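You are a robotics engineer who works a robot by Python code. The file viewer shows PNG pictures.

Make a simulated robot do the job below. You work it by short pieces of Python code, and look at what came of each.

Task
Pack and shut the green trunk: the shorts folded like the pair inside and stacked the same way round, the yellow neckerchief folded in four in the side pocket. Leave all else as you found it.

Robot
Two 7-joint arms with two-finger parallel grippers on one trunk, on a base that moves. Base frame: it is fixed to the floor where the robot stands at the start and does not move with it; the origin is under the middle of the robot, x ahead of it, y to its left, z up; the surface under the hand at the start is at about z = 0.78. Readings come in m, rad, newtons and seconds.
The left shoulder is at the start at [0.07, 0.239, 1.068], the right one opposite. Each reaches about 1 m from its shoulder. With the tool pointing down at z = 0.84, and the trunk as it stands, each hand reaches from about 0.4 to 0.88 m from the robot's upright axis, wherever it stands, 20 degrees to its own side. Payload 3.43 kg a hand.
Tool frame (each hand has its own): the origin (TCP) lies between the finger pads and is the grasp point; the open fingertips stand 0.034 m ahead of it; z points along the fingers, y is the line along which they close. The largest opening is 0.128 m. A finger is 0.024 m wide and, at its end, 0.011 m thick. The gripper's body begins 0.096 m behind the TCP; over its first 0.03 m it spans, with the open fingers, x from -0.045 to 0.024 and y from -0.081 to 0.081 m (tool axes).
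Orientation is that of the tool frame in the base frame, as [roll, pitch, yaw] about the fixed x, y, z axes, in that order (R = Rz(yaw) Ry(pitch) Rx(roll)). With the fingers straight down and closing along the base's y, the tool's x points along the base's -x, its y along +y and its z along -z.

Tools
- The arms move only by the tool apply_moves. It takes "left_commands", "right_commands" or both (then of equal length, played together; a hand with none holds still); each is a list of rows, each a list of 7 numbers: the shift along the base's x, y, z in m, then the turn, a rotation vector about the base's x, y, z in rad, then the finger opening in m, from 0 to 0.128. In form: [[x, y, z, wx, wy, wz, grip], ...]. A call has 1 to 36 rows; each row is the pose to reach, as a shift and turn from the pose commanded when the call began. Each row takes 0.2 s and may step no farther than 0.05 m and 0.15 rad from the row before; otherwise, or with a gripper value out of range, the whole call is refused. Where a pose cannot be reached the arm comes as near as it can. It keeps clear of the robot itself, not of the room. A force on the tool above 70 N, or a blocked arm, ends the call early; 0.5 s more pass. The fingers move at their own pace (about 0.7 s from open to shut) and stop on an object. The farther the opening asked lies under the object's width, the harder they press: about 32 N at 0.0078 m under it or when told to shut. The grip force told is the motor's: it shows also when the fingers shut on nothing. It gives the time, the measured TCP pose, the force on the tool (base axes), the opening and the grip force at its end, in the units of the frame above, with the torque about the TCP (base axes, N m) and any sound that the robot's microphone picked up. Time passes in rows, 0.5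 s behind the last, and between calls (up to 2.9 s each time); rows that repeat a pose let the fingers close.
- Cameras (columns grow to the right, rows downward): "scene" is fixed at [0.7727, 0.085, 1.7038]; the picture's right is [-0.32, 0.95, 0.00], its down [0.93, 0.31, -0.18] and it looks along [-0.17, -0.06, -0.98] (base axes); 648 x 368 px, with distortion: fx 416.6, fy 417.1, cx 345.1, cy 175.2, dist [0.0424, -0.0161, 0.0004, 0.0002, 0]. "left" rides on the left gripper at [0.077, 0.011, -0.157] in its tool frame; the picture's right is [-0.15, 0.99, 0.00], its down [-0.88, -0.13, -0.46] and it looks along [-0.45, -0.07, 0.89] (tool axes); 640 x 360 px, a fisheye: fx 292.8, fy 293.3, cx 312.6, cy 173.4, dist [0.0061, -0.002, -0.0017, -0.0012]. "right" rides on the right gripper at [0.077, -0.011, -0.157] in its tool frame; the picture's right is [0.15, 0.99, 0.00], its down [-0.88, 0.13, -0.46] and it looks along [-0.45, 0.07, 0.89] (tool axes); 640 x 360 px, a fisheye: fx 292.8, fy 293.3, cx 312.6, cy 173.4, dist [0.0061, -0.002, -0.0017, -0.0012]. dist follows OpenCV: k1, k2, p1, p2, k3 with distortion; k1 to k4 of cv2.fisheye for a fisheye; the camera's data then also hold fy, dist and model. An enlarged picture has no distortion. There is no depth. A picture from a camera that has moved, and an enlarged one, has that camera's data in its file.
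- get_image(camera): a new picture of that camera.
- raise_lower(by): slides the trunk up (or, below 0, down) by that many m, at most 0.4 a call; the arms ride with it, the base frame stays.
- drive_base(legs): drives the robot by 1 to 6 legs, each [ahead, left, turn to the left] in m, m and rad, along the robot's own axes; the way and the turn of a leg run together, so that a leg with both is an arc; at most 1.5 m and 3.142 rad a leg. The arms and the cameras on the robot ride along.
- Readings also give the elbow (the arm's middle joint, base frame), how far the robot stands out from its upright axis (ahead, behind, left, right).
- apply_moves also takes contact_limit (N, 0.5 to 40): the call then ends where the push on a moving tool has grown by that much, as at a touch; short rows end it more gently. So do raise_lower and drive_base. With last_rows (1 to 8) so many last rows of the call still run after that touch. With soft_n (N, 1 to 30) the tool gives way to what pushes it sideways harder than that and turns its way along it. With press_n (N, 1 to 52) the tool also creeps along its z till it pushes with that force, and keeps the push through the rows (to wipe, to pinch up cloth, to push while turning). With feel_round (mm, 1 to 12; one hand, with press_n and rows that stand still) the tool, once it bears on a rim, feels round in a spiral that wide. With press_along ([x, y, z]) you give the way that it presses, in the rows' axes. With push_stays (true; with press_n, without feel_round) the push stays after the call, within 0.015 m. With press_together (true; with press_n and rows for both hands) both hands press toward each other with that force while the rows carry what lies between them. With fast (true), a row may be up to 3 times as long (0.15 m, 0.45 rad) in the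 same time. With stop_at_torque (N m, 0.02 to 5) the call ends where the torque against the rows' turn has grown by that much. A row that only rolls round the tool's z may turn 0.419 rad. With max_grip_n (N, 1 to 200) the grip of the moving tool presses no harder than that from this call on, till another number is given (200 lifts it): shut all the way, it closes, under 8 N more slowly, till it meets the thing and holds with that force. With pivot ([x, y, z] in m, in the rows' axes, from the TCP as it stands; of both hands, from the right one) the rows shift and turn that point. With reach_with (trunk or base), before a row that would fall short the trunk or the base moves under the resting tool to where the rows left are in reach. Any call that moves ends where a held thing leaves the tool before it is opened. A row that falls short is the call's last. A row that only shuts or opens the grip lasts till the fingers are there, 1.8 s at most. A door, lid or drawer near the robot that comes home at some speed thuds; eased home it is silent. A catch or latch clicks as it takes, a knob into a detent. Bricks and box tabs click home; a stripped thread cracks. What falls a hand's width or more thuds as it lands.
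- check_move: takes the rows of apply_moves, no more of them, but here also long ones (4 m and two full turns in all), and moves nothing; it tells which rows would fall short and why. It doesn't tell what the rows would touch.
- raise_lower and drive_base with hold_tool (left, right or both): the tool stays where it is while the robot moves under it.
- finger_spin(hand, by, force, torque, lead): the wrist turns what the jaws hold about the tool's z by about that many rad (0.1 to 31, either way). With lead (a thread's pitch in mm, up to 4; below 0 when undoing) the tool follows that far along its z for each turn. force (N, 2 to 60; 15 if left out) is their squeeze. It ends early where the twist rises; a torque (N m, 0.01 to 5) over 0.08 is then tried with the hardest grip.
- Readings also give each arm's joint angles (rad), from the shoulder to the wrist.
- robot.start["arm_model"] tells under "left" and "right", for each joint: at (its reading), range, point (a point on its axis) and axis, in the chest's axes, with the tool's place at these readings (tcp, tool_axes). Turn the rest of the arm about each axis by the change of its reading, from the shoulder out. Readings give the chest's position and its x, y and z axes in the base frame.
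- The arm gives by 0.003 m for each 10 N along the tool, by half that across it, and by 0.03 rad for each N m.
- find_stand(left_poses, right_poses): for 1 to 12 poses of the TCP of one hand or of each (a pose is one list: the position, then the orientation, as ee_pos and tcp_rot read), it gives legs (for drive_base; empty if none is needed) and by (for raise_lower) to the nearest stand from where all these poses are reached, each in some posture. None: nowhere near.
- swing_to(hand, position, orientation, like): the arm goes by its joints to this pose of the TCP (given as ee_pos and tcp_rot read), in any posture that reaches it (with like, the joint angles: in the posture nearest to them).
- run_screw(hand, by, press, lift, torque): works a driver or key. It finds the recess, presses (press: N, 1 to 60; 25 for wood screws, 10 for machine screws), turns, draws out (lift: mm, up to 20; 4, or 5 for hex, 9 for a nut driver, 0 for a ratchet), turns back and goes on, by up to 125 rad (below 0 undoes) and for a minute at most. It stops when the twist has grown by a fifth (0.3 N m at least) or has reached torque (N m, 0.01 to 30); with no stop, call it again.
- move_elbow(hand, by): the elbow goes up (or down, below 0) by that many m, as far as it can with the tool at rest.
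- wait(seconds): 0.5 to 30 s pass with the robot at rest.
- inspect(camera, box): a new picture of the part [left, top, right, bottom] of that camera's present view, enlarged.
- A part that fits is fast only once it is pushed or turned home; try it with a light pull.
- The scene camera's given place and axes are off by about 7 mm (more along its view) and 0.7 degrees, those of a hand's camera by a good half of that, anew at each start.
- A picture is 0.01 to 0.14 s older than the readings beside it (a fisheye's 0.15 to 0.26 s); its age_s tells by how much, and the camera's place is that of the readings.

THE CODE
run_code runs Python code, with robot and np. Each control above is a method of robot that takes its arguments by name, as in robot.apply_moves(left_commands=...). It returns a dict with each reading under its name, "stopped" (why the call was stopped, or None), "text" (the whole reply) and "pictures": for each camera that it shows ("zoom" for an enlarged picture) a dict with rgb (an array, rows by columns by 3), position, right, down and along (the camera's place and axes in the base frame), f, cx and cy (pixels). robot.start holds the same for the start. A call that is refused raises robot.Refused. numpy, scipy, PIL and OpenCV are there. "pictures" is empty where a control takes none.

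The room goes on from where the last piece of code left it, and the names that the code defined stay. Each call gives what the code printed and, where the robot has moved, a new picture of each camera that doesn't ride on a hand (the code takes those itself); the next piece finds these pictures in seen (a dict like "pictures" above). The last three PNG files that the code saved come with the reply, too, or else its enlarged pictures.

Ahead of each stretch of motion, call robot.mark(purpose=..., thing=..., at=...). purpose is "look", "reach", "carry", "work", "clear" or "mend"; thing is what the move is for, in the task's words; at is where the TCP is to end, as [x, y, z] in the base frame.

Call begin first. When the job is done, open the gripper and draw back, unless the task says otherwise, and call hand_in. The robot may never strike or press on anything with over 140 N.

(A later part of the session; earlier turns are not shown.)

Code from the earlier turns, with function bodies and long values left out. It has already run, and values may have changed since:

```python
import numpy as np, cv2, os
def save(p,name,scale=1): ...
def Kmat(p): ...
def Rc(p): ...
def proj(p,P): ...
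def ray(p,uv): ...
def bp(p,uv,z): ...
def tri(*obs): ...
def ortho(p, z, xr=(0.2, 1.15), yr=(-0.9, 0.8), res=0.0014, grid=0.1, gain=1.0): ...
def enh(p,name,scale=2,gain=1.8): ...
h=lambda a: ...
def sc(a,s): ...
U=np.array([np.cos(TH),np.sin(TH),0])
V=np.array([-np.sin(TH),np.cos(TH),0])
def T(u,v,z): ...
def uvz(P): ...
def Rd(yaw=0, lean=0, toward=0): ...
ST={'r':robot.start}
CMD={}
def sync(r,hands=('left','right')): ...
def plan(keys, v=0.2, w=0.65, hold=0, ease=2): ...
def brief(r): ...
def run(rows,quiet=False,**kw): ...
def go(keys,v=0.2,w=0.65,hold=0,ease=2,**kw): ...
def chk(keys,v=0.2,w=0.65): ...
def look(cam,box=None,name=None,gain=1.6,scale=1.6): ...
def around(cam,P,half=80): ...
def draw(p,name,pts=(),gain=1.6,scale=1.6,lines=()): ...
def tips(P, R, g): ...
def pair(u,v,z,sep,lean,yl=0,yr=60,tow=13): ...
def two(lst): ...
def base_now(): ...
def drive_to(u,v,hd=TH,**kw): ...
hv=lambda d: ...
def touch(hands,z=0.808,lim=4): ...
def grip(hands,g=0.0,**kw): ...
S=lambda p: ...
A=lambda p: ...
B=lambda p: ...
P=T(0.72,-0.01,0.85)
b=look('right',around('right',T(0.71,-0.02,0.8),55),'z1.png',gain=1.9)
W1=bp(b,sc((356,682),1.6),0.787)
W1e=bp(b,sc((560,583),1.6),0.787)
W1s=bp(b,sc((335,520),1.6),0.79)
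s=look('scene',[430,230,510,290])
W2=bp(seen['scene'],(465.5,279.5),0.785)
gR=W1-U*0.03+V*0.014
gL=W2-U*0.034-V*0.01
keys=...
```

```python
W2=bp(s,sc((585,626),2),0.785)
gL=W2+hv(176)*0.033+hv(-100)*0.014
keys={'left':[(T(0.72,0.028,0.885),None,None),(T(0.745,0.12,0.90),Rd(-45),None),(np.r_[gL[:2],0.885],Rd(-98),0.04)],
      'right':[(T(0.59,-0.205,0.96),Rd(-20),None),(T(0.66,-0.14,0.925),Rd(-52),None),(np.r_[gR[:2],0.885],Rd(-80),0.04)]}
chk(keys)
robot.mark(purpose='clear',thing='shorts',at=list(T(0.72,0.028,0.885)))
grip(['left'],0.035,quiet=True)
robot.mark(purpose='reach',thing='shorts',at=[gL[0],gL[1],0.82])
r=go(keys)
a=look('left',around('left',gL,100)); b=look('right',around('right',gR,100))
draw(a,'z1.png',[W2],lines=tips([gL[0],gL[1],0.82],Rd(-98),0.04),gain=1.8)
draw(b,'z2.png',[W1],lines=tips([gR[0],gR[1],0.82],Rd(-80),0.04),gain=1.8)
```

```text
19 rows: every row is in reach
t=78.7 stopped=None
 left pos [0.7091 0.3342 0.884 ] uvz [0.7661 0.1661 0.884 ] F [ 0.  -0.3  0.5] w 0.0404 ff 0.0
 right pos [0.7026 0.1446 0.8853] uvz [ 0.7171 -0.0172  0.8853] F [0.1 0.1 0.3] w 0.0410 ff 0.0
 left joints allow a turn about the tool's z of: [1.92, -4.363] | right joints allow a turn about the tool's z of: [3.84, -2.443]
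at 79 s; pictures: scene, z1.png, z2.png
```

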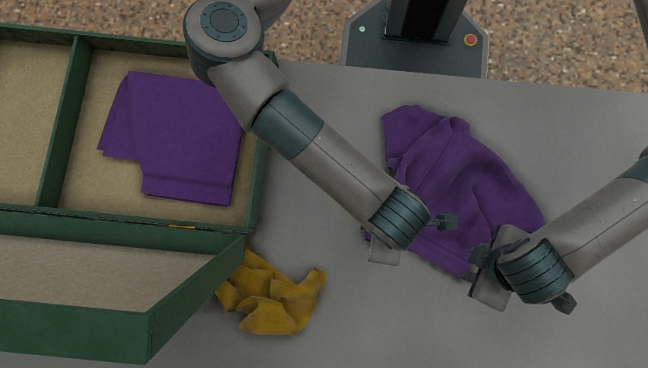

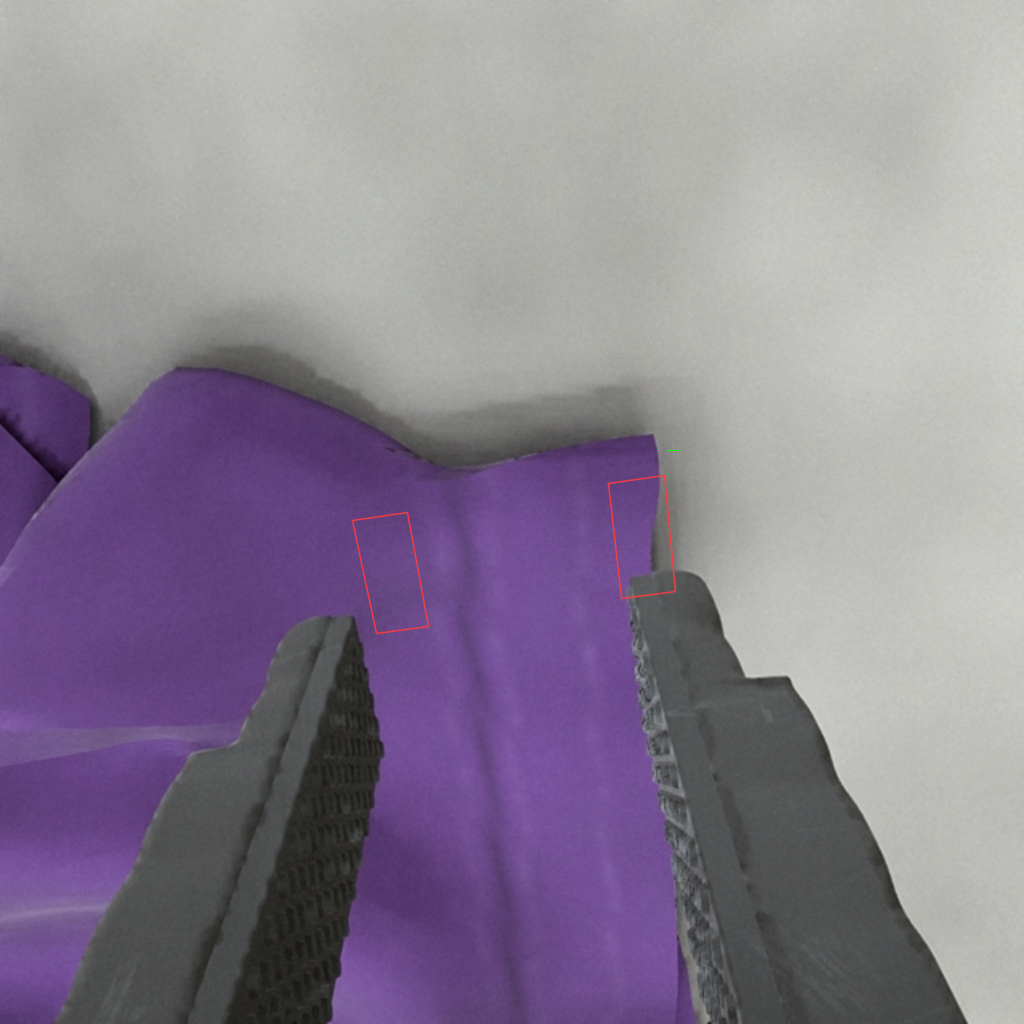

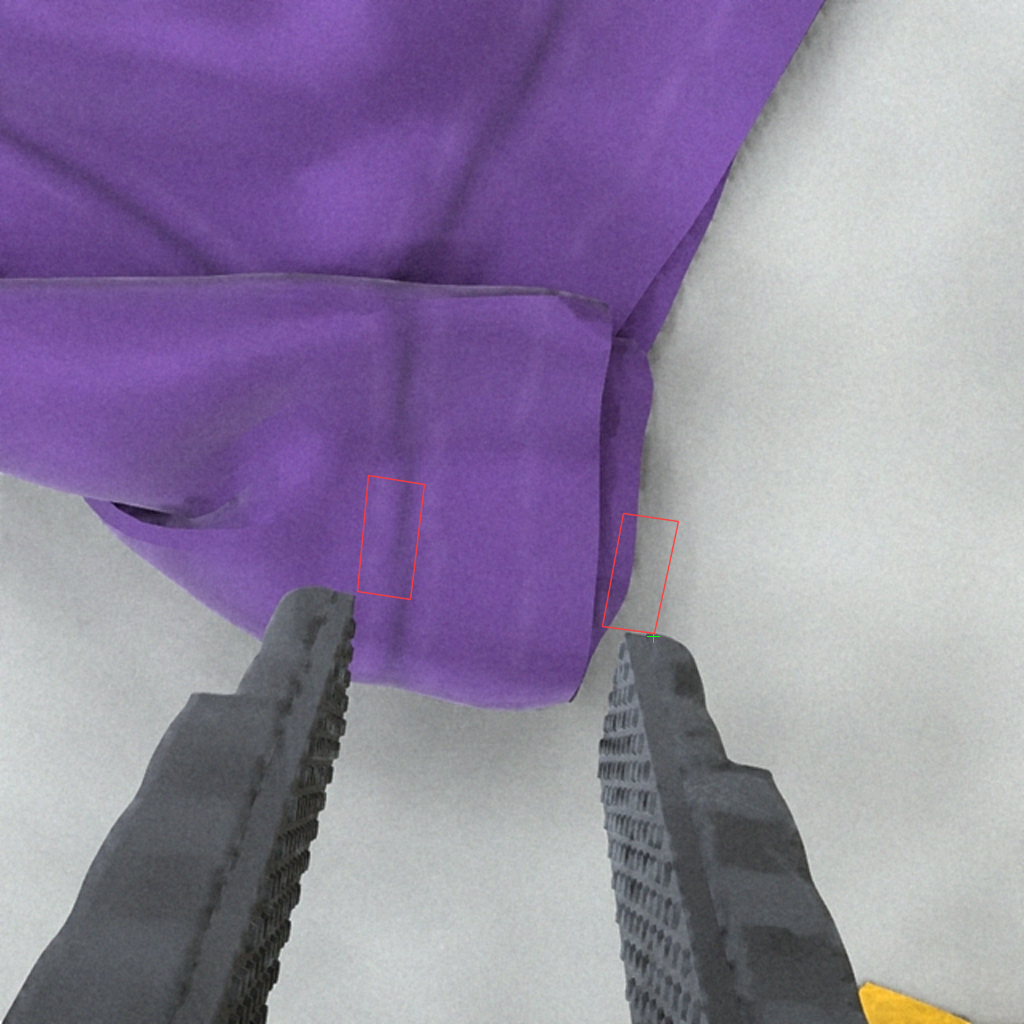

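```python
X,e=tri((a,sc((654,435),1.6)),(s,sc((585,626),2))); print(X,e,W2)
X2,e=tri((a,sc((455,470),1.6)),(s,sc((672,400),2))); print(X2,e)
gL=X+hv(174)*0.035+hv(-100)*0.015
print(gL)
r=go({'left':[(np.r_[gL[:2],0.85],None,0.044),(np.r_[gL[:2],0.824],None,None)]},v=0.1,quiet=True)
def press_pinch(hands,n=8,settle=4,g=0.0,**kw):
    rows={hd+'_commands':[[0,0,0,0,0,0,CMD[hd][2]]]*settle+[[0,0,0,0,0,0,g]]*2 for hd in hands}
    return run(rows,press_n=n,**kw)
robot.mark(purpose='work',thing='shorts',at=[gL[0],gL[1],0.818])
r=press_pinch(['left'],8,5)
a=look('left',around('left',np.r_[gL[:2],0.79],100),'z1.png',gain=1.8)
```

```text
[0.7426 0.3467 0.7771] [0.0012278391449919704, 0.001227839144992075] [0.7441 0.3447 0.785 ]
[0.7015 0.3511 0.7768] [0.0003303833313381255, 0.00033038333133833905]
[0.7052 0.3356 0.7771]
 resync left off [ 0.0006 -0.0005 -0.0069]
t=82.9 stopped=None
 left pos [0.7058 0.3351 0.8171] uvz [0.7631 0.1677 0.8171] F [1.2 0.3 8. ] w 0.0088 ff 31.4
 right pos [0.7023 0.1444 0.8855] uvz [ 0.7168 -0.0173  0.8855] F [0.2 0.3 0.2] w 0.0410 ff 0.0
 left joints allow a turn about the tool's z of: [1.92, -4.014]
at 83 s; pictures: scene, z1.png
```

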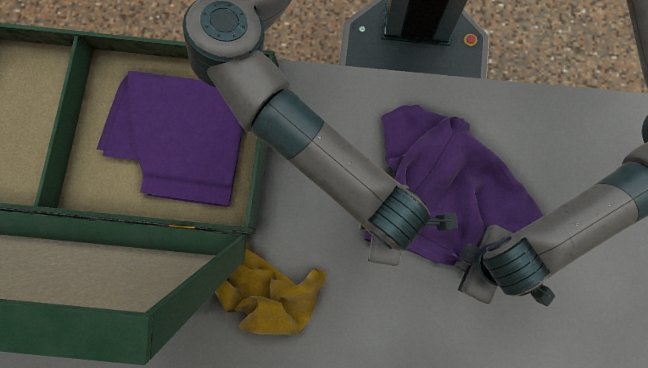

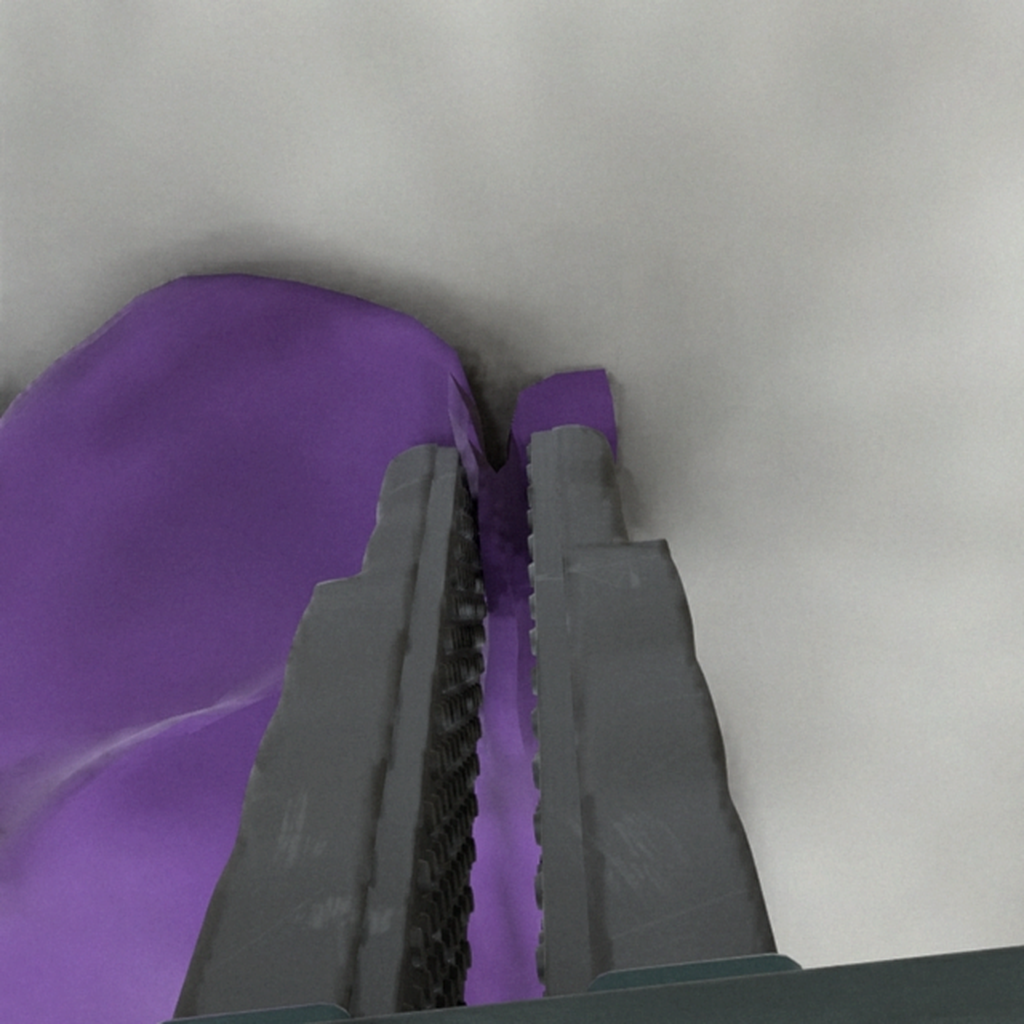

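```python
robot.mark(purpose='work',thing='shorts',at=list(T(0.755,0.315,0.835)))
r=go({'left':[(T(0.763,0.18,0.832),None,None),(T(0.755,0.315,0.835),Rd(-80),None)]},v=0.12)
b=look('right',around('right',gR,120))
draw(b,'z2.png',[W1],lines=tips([gR[0],gR[1],0.82],Rd(-80),0.04),gain=1.8)
```

```text
t=85.1 stopped=None
 left pos [0.6646 0.4777 0.8315] uvz [0.755  0.316  0.8315] F [-0.1 -1.7  0.5] w 0.0048 ff 20.4
 right pos [0.7026 0.1449 0.8853] uvz [ 0.7172 -0.0169  0.8853] F [0.1 0.1 0.1] w 0.0410 ff 0.0
 left joints allow a turn about the tool's z of: [2.094, -3.84]
at 85 s; pictures: scene, z2.png
```

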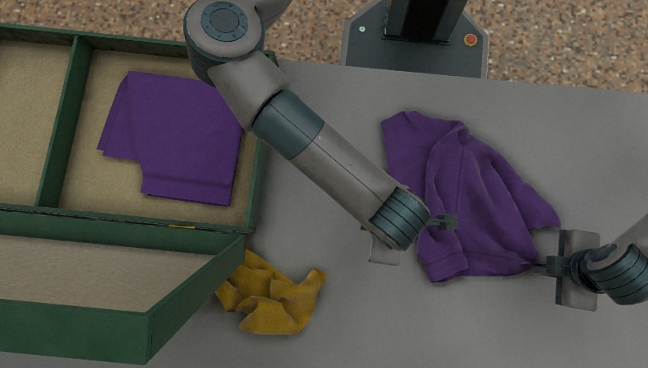

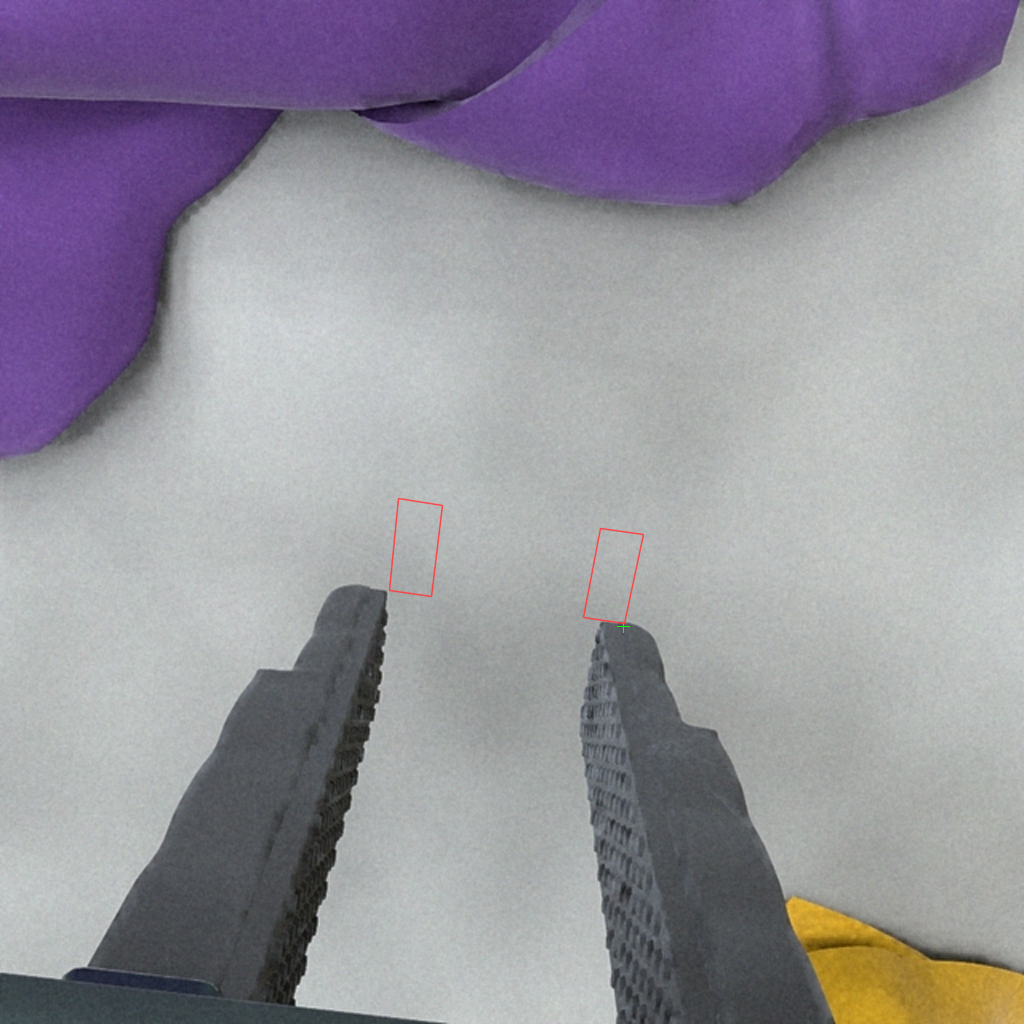

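```python
s=look('scene',[405,225,555,300],'z3.png',scale=2.2,gain=2.2)
b=look('right',around('right',T(0.78,0.12,0.79),70),'z2.png',gain=1.9)
a=look('left',around('left',T(0.76,0.29,0.80),100),'z1.png',gain=1.9)
```

```text
at 87 s; pictures: z3.png, z2.png, z1.png
```

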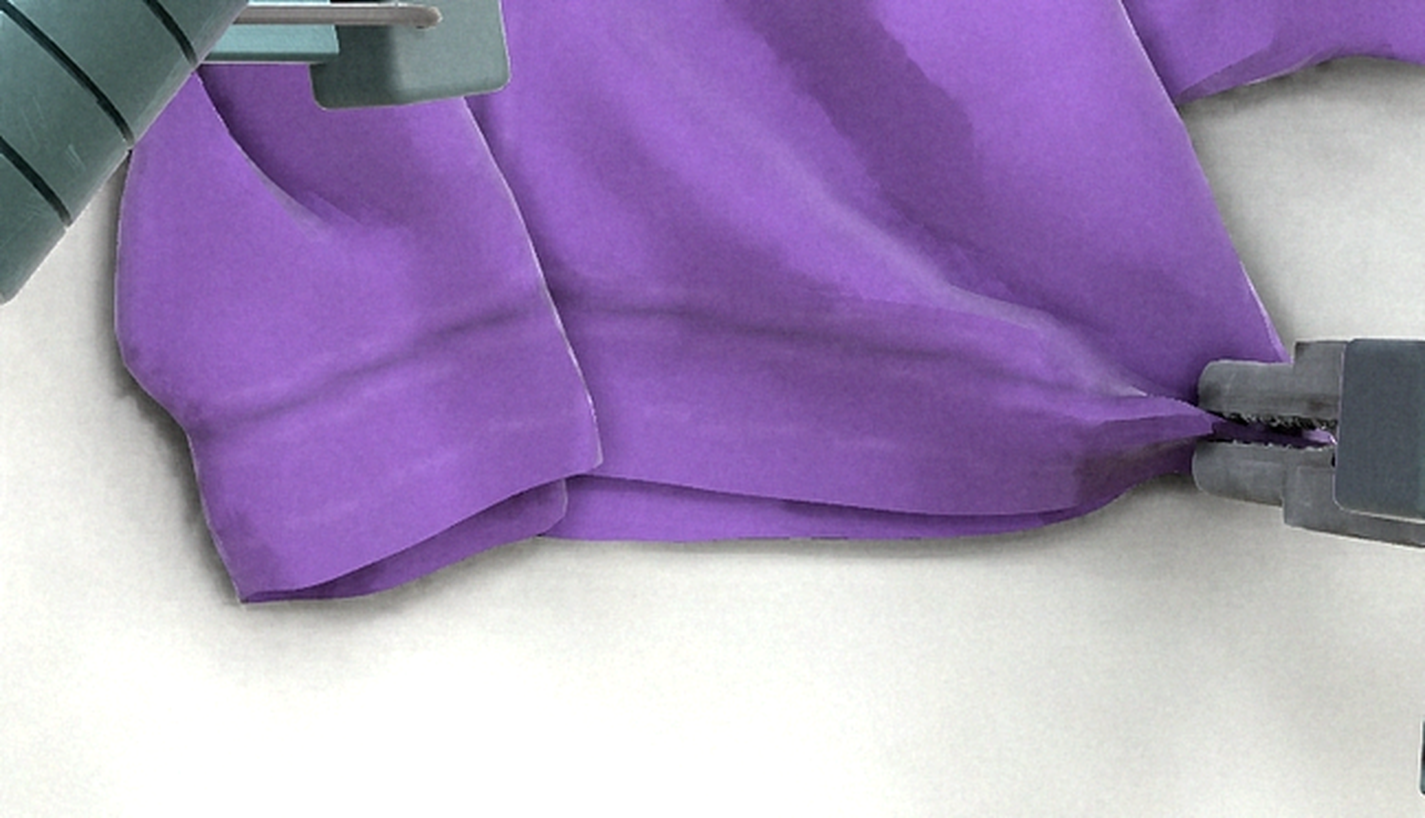

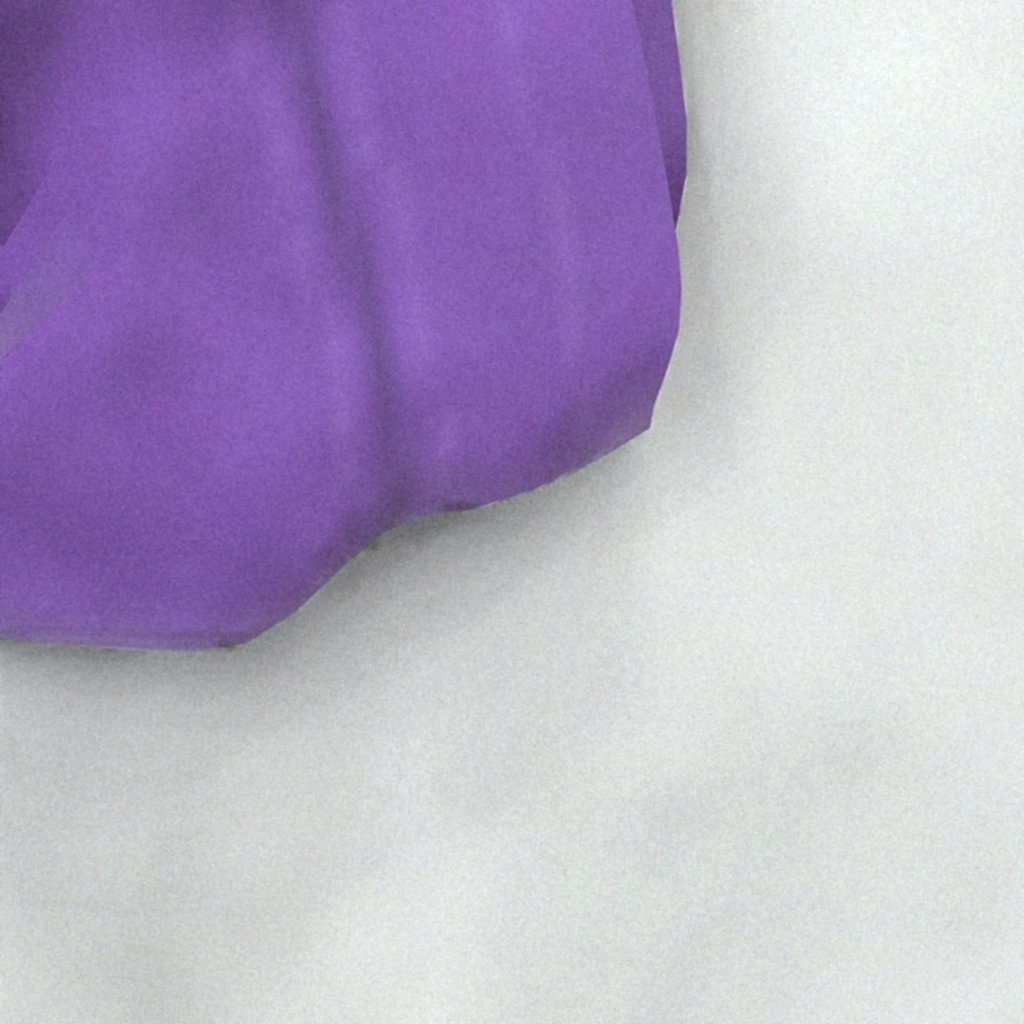

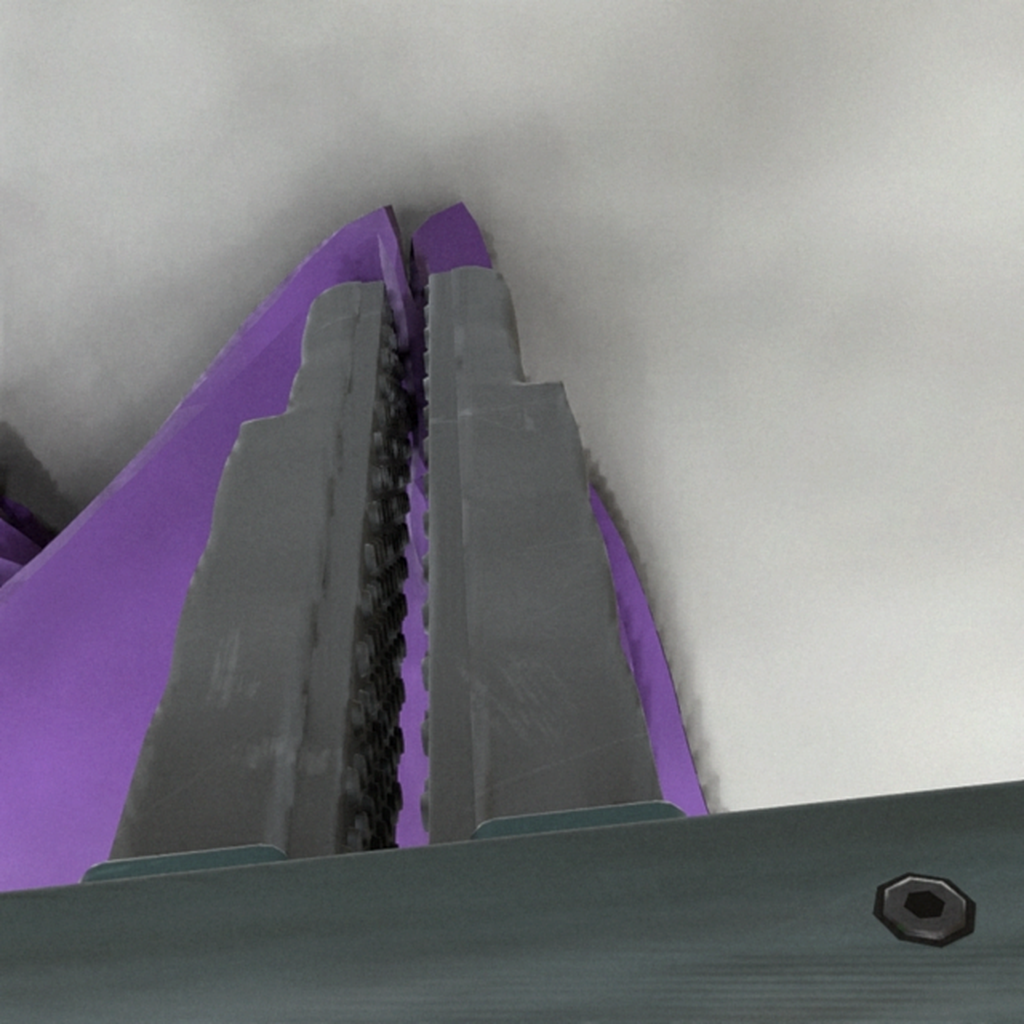

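```python
W1,e=tri((b,sc((650,428),1.6)),(s,sc((243,602),2.2))); print(W1,e)
K1,e=tri((b,sc((400,525),1.6)),(s,sc((188,428),2.2))); print(K1,e)
gR=W1+hv(-144)*0.033+hv(126)*0.006
robot.mark(purpose='reach',thing='shorts',at=[gR[0],gR[1],0.818])
keys={'right':[(np.r_[gR[:2]-[0.01,0.03],0.875],Rd(-60),None),(np.r_[gR[:2],0.85],Rd(-54),0.044)]}
chk(keys); r=go(keys,v=0.15)
b=look('right',around('right',np.r_[gR[:2],0.79],100))
draw(b,'z2.png',[W1],lines=tips([gR[0],gR[1],0.82],Rd(-54),0.044),gain=1.8)
```

```text
[0.7716 0.2806 0.7689] [0.000914429529378853, 0.0009144295293787691]
[0.7394 0.2557 0.7842] [0.0016887611345458972, 0.0016887611345459748]
6 rows: every row is in reach
t=89.9 stopped=None
 left pos [0.6646 0.4783 0.8313] uvz [0.7552 0.3165 0.8313] F [-0.3 -1.3  0.3] w 0.0048 ff 20.9
 right pos [0.7411 0.2668 0.8501] uvz [0.7821 0.0933 0.8501] F [-0.4  0.1  0.1] w 0.0440 ff 0.1
 right joints allow a turn about the tool's z of: [4.189, -1.745]
at 90 s; pictures: scene, z2.png
```

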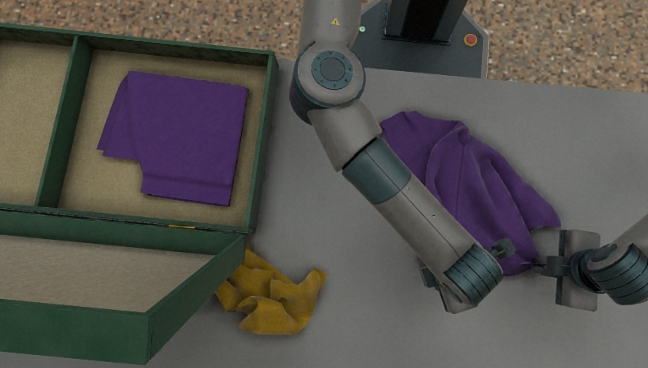

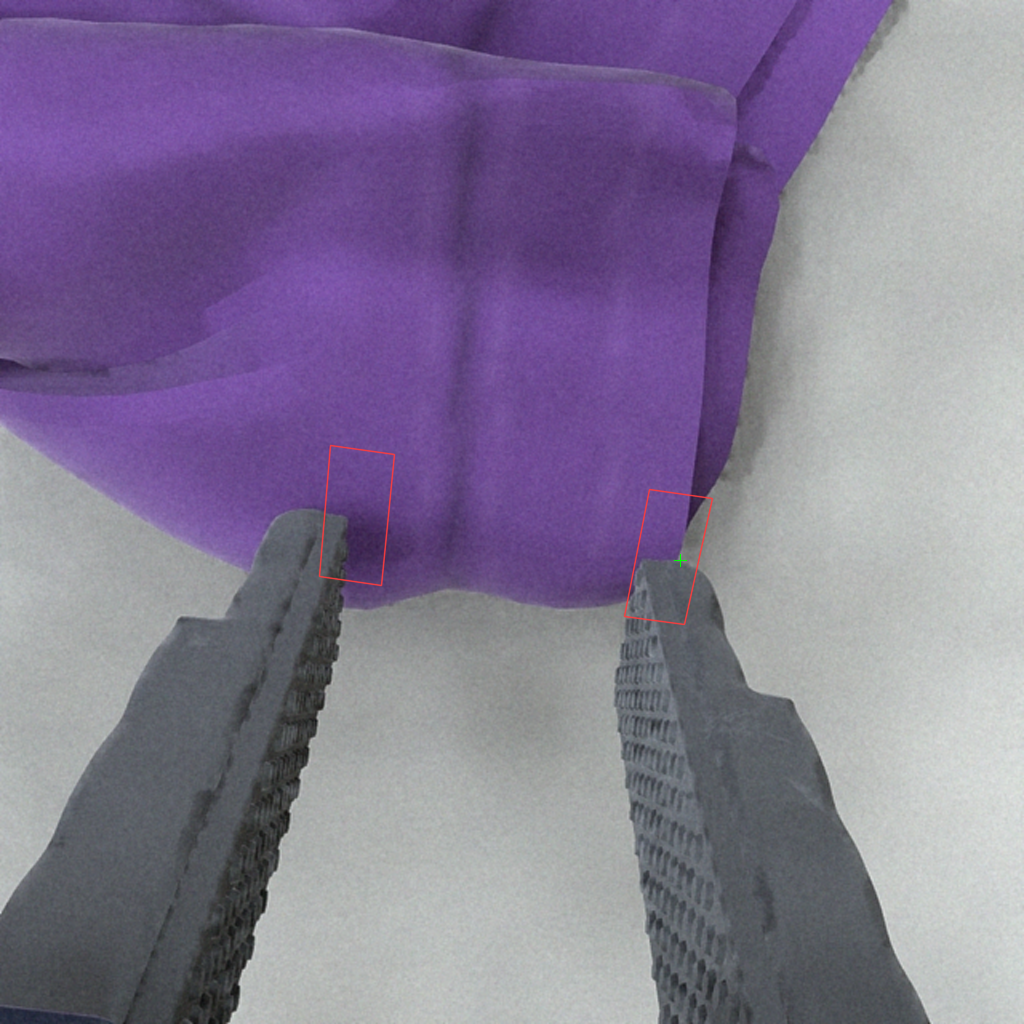

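```python
gR=gR+hv(-144)*0.004
r=go({'right':[(np.r_[gR[:2],0.824],None,None)]},v=0.1,quiet=True)
robot.mark(purpose='work',thing='shorts',at=[gR[0],gR[1],0.818])
r=press_pinch(['right'],8,5)
b=look('right',around('right',np.r_[gR[:2],0.79],100),'z2.png',gain=1.8)
```

```text
resync right off [-0.0003  0.0009 -0.0046]
t=94.1 stopped=None
 left pos [0.6643 0.4783 0.8314] uvz [0.7549 0.3166 0.8314] F [-0.1 -1.   0.3] w 0.0048 ff 20.8
 right pos [0.7378 0.2646 0.8194] uvz [0.7784 0.0918 0.8194] F [0.9 1.1 8.2] w 0.0044 ff 32.1
 right joints allow a turn about the tool's z of: [4.189, -1.745]
at 94 s; pictures: scene, z2.png
```

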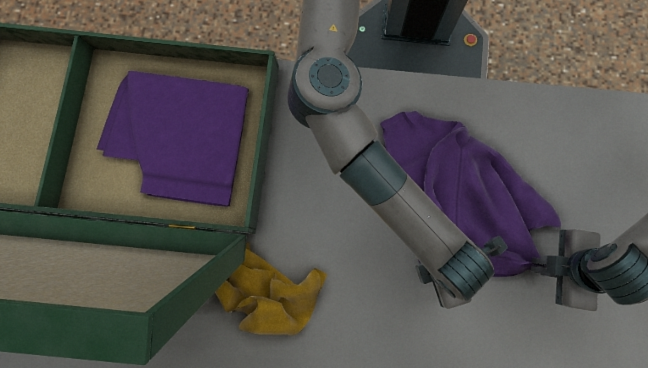

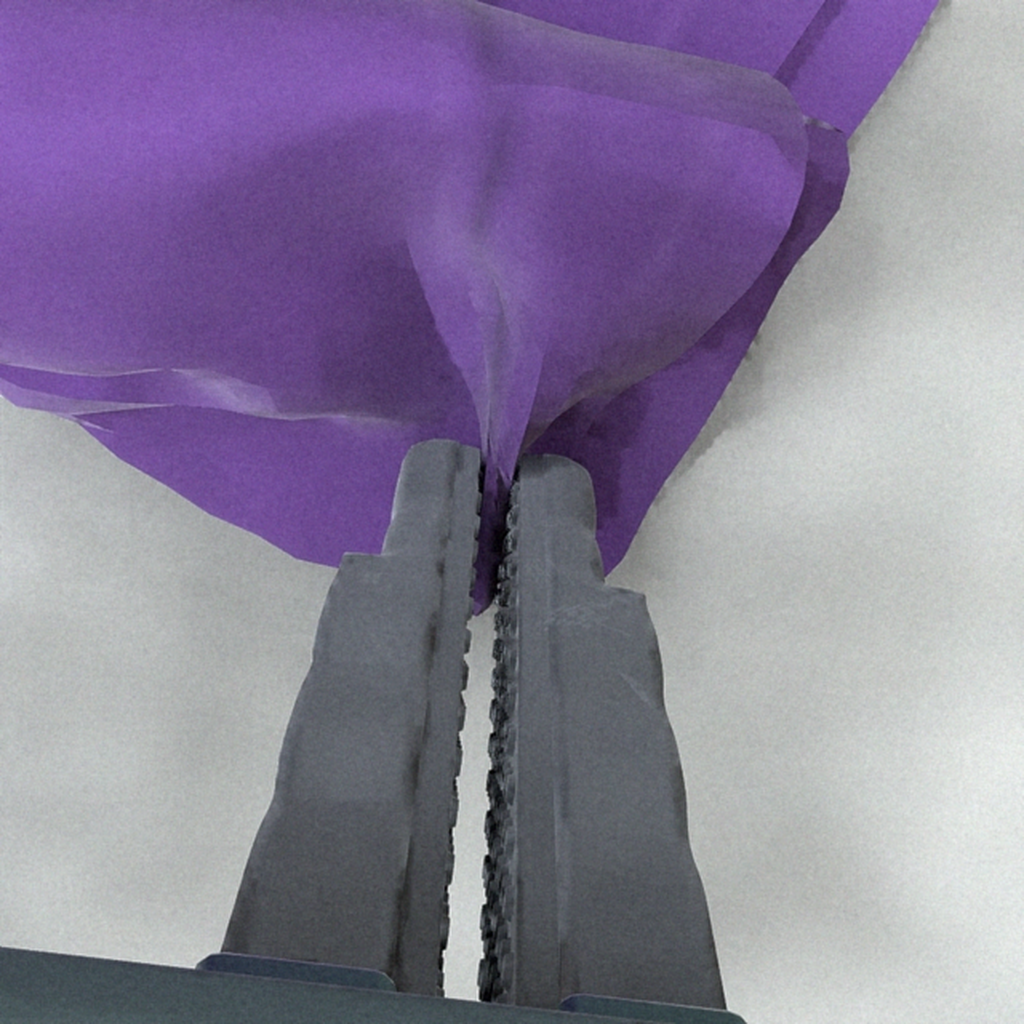

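```python
robot.mark(purpose='work',thing='shorts',at=list(T(0.76,0.0,0.87)))
r=go({'right':[(T(0.775,0.088,0.85),Rd(-60),None)],'left':[(T(0.755,0.316,0.85),None,None)]},v=0.1,quiet=True)
r=go({'right':[(T(0.76,-0.01,0.87),Rd(-77),None)],'left':[(T(0.76,0.37,0.87),Rd(-77),None)]},v=0.05,contact_limit=4)
print('sep',np.linalg.norm(np.array(r['left_ee_pos'])-r['right_ee_pos']))
s=look('scene',[360,90,600,310],'z3.png',scale=2.2,gain=2.0)
b=look('right',around('right',T(0.72,0.1,0.82),150),'z2.png',gain=1.8)
```

```text
resync left off [ 0.0018 -0.0102 -0.0039]
 resync right off [-0.001   0.0162 -0.0068]
t=100.6 stopped=stopped in row 12 (left hand): the force on the tool changed by as much as was asked; the commanded pose now lies on the row's line, as far along as the tool got
 left pos [0.6591 0.5213 0.8661] uvz [0.7595 0.3597 0.8661] F [ 0.7 -2.4 -0.1] w 0.0050 ff 20.8
 right pos [0.7418 0.1774 0.8632] uvz [0.7627 0.006  0.8632] F [-1.1  1.7 -0.3] w 0.0042 ff 31.6
 left joints allow a turn about the tool's z of: [2.094, -3.84] | right joints allow a turn about the tool's z of: [3.84, -2.269] | stopped in row 12 (left hand): the force on the tool changed by as much as was asked; the commanded pose now lies on the row's line, as far along as the tool got
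sep 0.3537158605434593
at 102 s; pictures: scene, z3.png, z2.png
```

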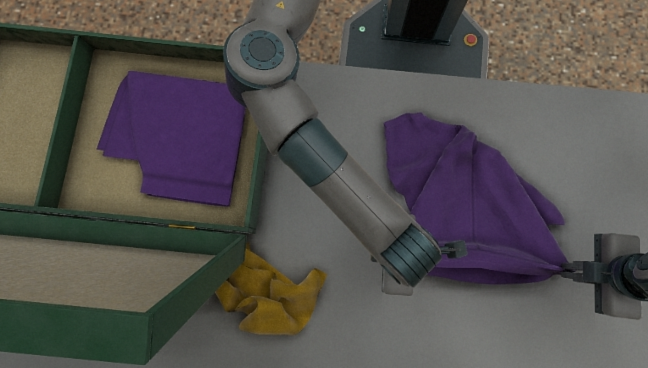

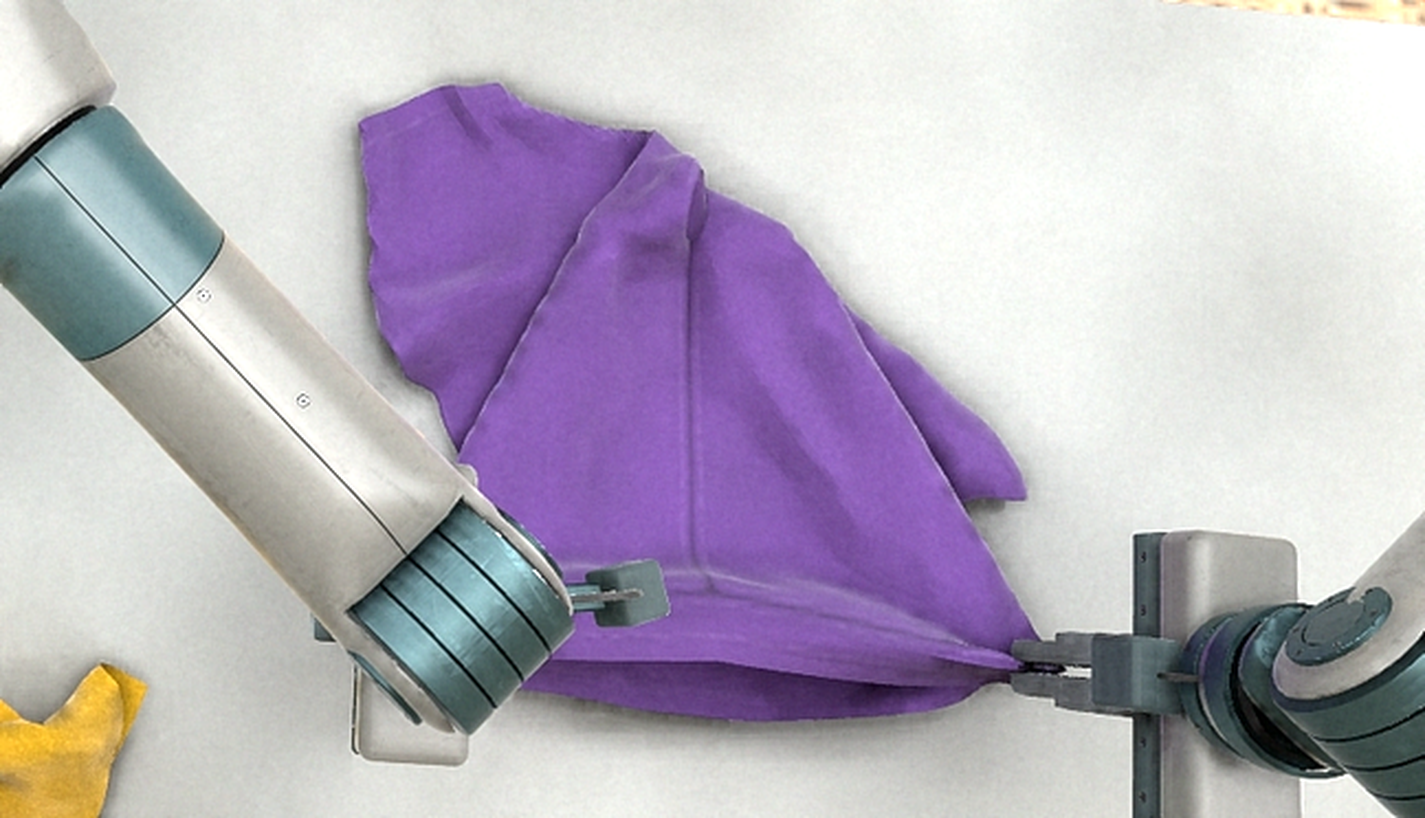

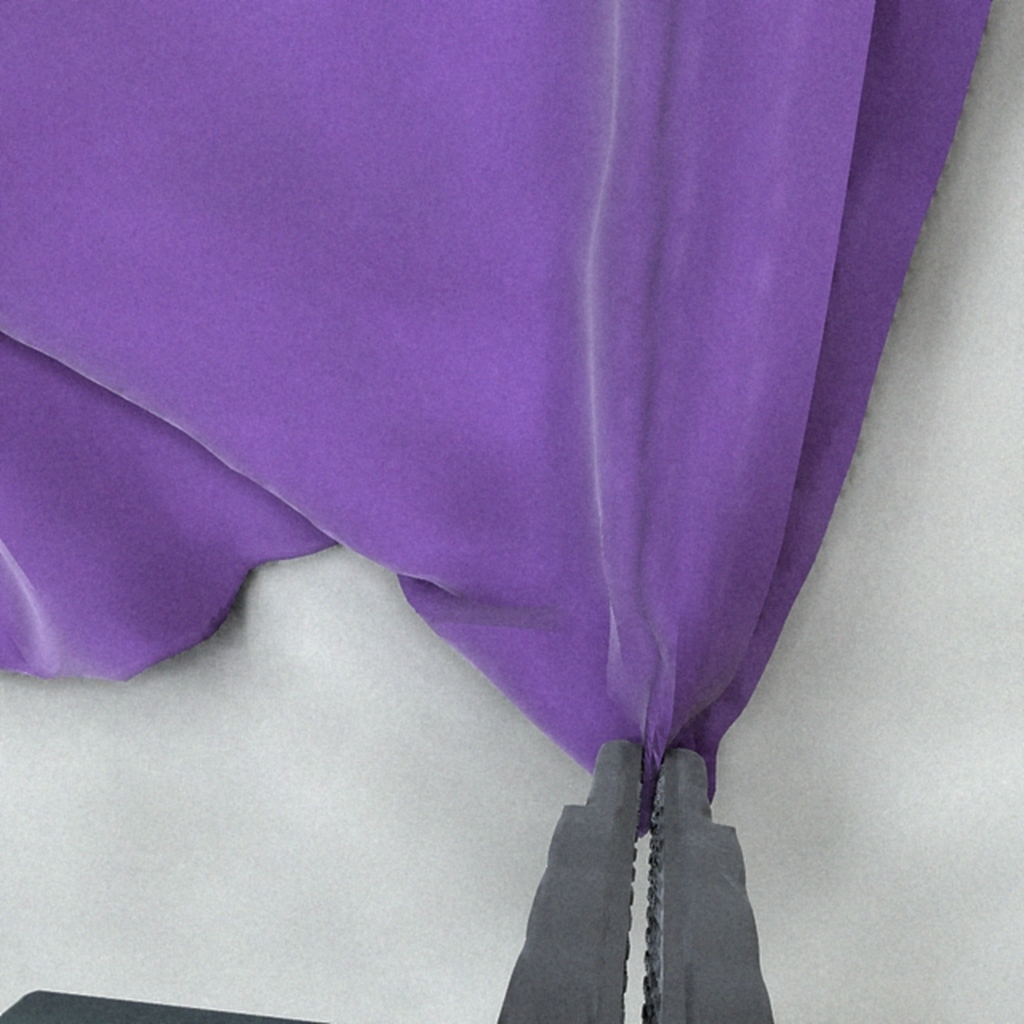

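```python
def pose(P,R): return list(map(float,P))+list(map(float,R.as_euler('xyz')))
for vc in (0.10,0.15,0.20):
  for name,(uw,uh) in (('waist far',(0.83,0.41)),('waist near',(0.41,0.83))):
    for far in ('left','right'):
        near='right' if far=='left' else 'left'
        wf,wn=(0.17,0.28) if uw>uh else (0.28,0.17)
        F=[pose(T(0.83,vc+wf,0.818),Rd(13)),pose(T(0.83,vc,1.0),Rd(13,15,13)),pose(T(0.83,vc-wf,0.83),Rd(13,15,13))]
        N=[pose(T(0.41,vc+wn,0.818),Rd(13)),pose(T(0.41,vc,1.05),Rd(13)),pose(T(0.41,vc-wn,0.83),Rd(13))]
        r_=robot.find_stand(**{far+'_poses':F,near+'_poses':N})
        print(vc,name,'far',far,r_['text'][:150].replace('\n',' '))
```

```text
0.1 waist far far left legs: None by: None
0.1 waist far far right legs: None by: None
0.1 waist near far left legs: [[0.15, 0.3, 0.0], [0.0, 0.0, -1.047]] by: 0.0
0.1 waist near far right legs: None by: None
0.15 waist far far left legs: None by: None
0.15 waist far far right legs: None by: None
0.15 waist near far left legs: None by: None
0.15 waist near far right legs: None by: None
0.2 waist far far left legs: None by: None
0.2 waist far far right legs: None by: None
0.2 waist near far left legs: None by: None
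0.2 waist near far right legs: None by: None
at 103 s; pictures: scene
```

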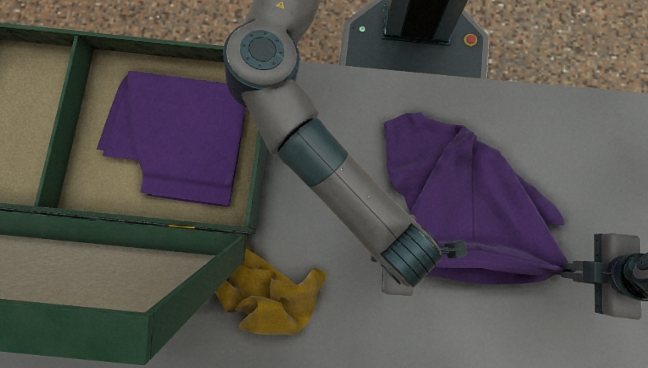

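```python
from scipy.optimize import least_squares
AM=robot.start['arm_model']
def fk(hd,q):
    m=AM[hd]; Rm=np.eye(3); t=np.zeros(3); pts=[]
    for i in range(7):
        ax=np.array(m['axis'][i]); ax/=np.linalg.norm(ax); p=np.array(m['point'][i]); pts.append(Rm@p+t)
        Ri=cv2.Rodrigues(ax*(q[i]-m['at'][i]))[0]
        t=Rm@(p-Ri@p)+t; Rm=Rm@Ri
    return Rm@np.array(m['tcp'])+t, Rm@np.array(m['tool_axes']).T, pts
r=ST['r']; Cp=np.array(r['chest position']); Ca=np.array(r['chest axes']).T
for hd in ('left','right'):
    p,R,_=fk(hd,r[hd+'_joint angles']); print(Cp+Ca@p,r[hd+'_ee_pos'],r[hd+'_joint angles'])
print(Cp,r['stands out'])
def ik(hd,p,R,q0):
    lo,hi=np.array(AM[hd]['range']).T; lo=lo+0.05; hi=hi-0.05; lo[6]=-9; hi[6]=9
    def f(q):
        pp,RR,_=fk(hd,q); return np.r_[(pp-p),0.2*cv2.Rodrigues(RR@R.T)[0].ravel(),0.001*(q-q0)]
    s_=least_squares(f,np.clip(q0,lo+1e-3,hi-1e-3),bounds=(lo,hi),max_nfev=40)
    return s_.x,np.linalg.norm(s_.fun[:6])
q0=np.array(AM['left']['at'])
import time; t0=time.time()
for dz in (-0.25,):
  for lean,tow in ((0,0),):
    print('dz',dz)
    for x in np.arange(0.85,0.19,-0.05):
        row=''; q=q0.copy()
        for y in np.arange(0.6,-0.41,-0.05):
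            qq,e=ik('left',np.array([x,y,dz]),Rd(0,lean,tow).as_matrix(),q)
            if e<0.003: q=qq
            row+='#' if e<0.003 else '.'
        print('%.2f'%x,row)
print('y from 0.6 to -0.4', time.time()-t0)
```

```text
[0.6564 0.5202 0.8696] [0.6591, 0.5213, 0.8661] [1.693, 0.606, -1.688, 1.302, 1.682, -1.546, -0.88]
[0.7386 0.1762 0.8665] [0.7418, 0.1774, 0.8632] [1.73, 0.274, -1.782, 1.175, -1.361, 1.477, -0.747]
[0.0148 0.1069 1.0681] [0.8, 0.3, 0.54, 0.4]
dz -0.25
0.85 .....................
0.80 ...##########........
0.75 .##############......
0.70 ################.....
0.65 #################....
0.60 ##################...
0.55 ##################...
0.50 ##################...
0.45 ##################...
0.40 ##################...
0.35 #####......#######...
0.30 ###.........#####....
0.25 ##...........####....
0.20 ##............##.....
y from 0.6 to -0.4 8.919999837875366
at 103 s; pictures: none, as the robot has not moved
```

```python
SEP=0.352
def wp(u,v,z,lean,sep=SEP,yaw=-77): return pair(u,v,z,sep,lean,yaw,yaw)
seq=[wp(0.70,0.183,1.0,5),wp(0.56,0.18,1.20,15),wp(0.40,0.18,1.32,30)]
chk(two(seq))
chk(two(seq+[wp(0.30,0.18,1.25,25),wp(0.33,0.18,1.15,15),wp(0.55,0.18,0.98,10),wp(0.83,0.18,0.84,10)]),v=0.25)
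robot.mark(purpose='work',thing='shorts',at=list(T(0.40,0.0,1.32)))
r=go(two(seq),v=0.18,hold=2)
a=look('left',[0,0,640,360],'z1.png',scale=1.5);b=look('right',[0,0,640,360],'z2.png',scale=1.5)
```

```text
17 rows: every row is in reach
31 rows: every row is in reach
t=107.4 stopped=None
 left pos [0.3095 0.4378 1.3201] uvz [0.4001 0.357  1.3201] F [ 1.3 -1.9 -2. ] w 0.0048 ff 20.3
 right pos [0.3882 0.0942 1.3197] uvz [0.3994 0.0045 1.3197] F [-0.7  2.3 -1.5] w 0.0042 ff 31.5
 left joints allow a turn about the tool's z of: [2.618, -3.316] | right joints allow a turn about the tool's z of: [3.316, -2.967]
at 109 s; pictures: scene, z1.png, z2.png
```

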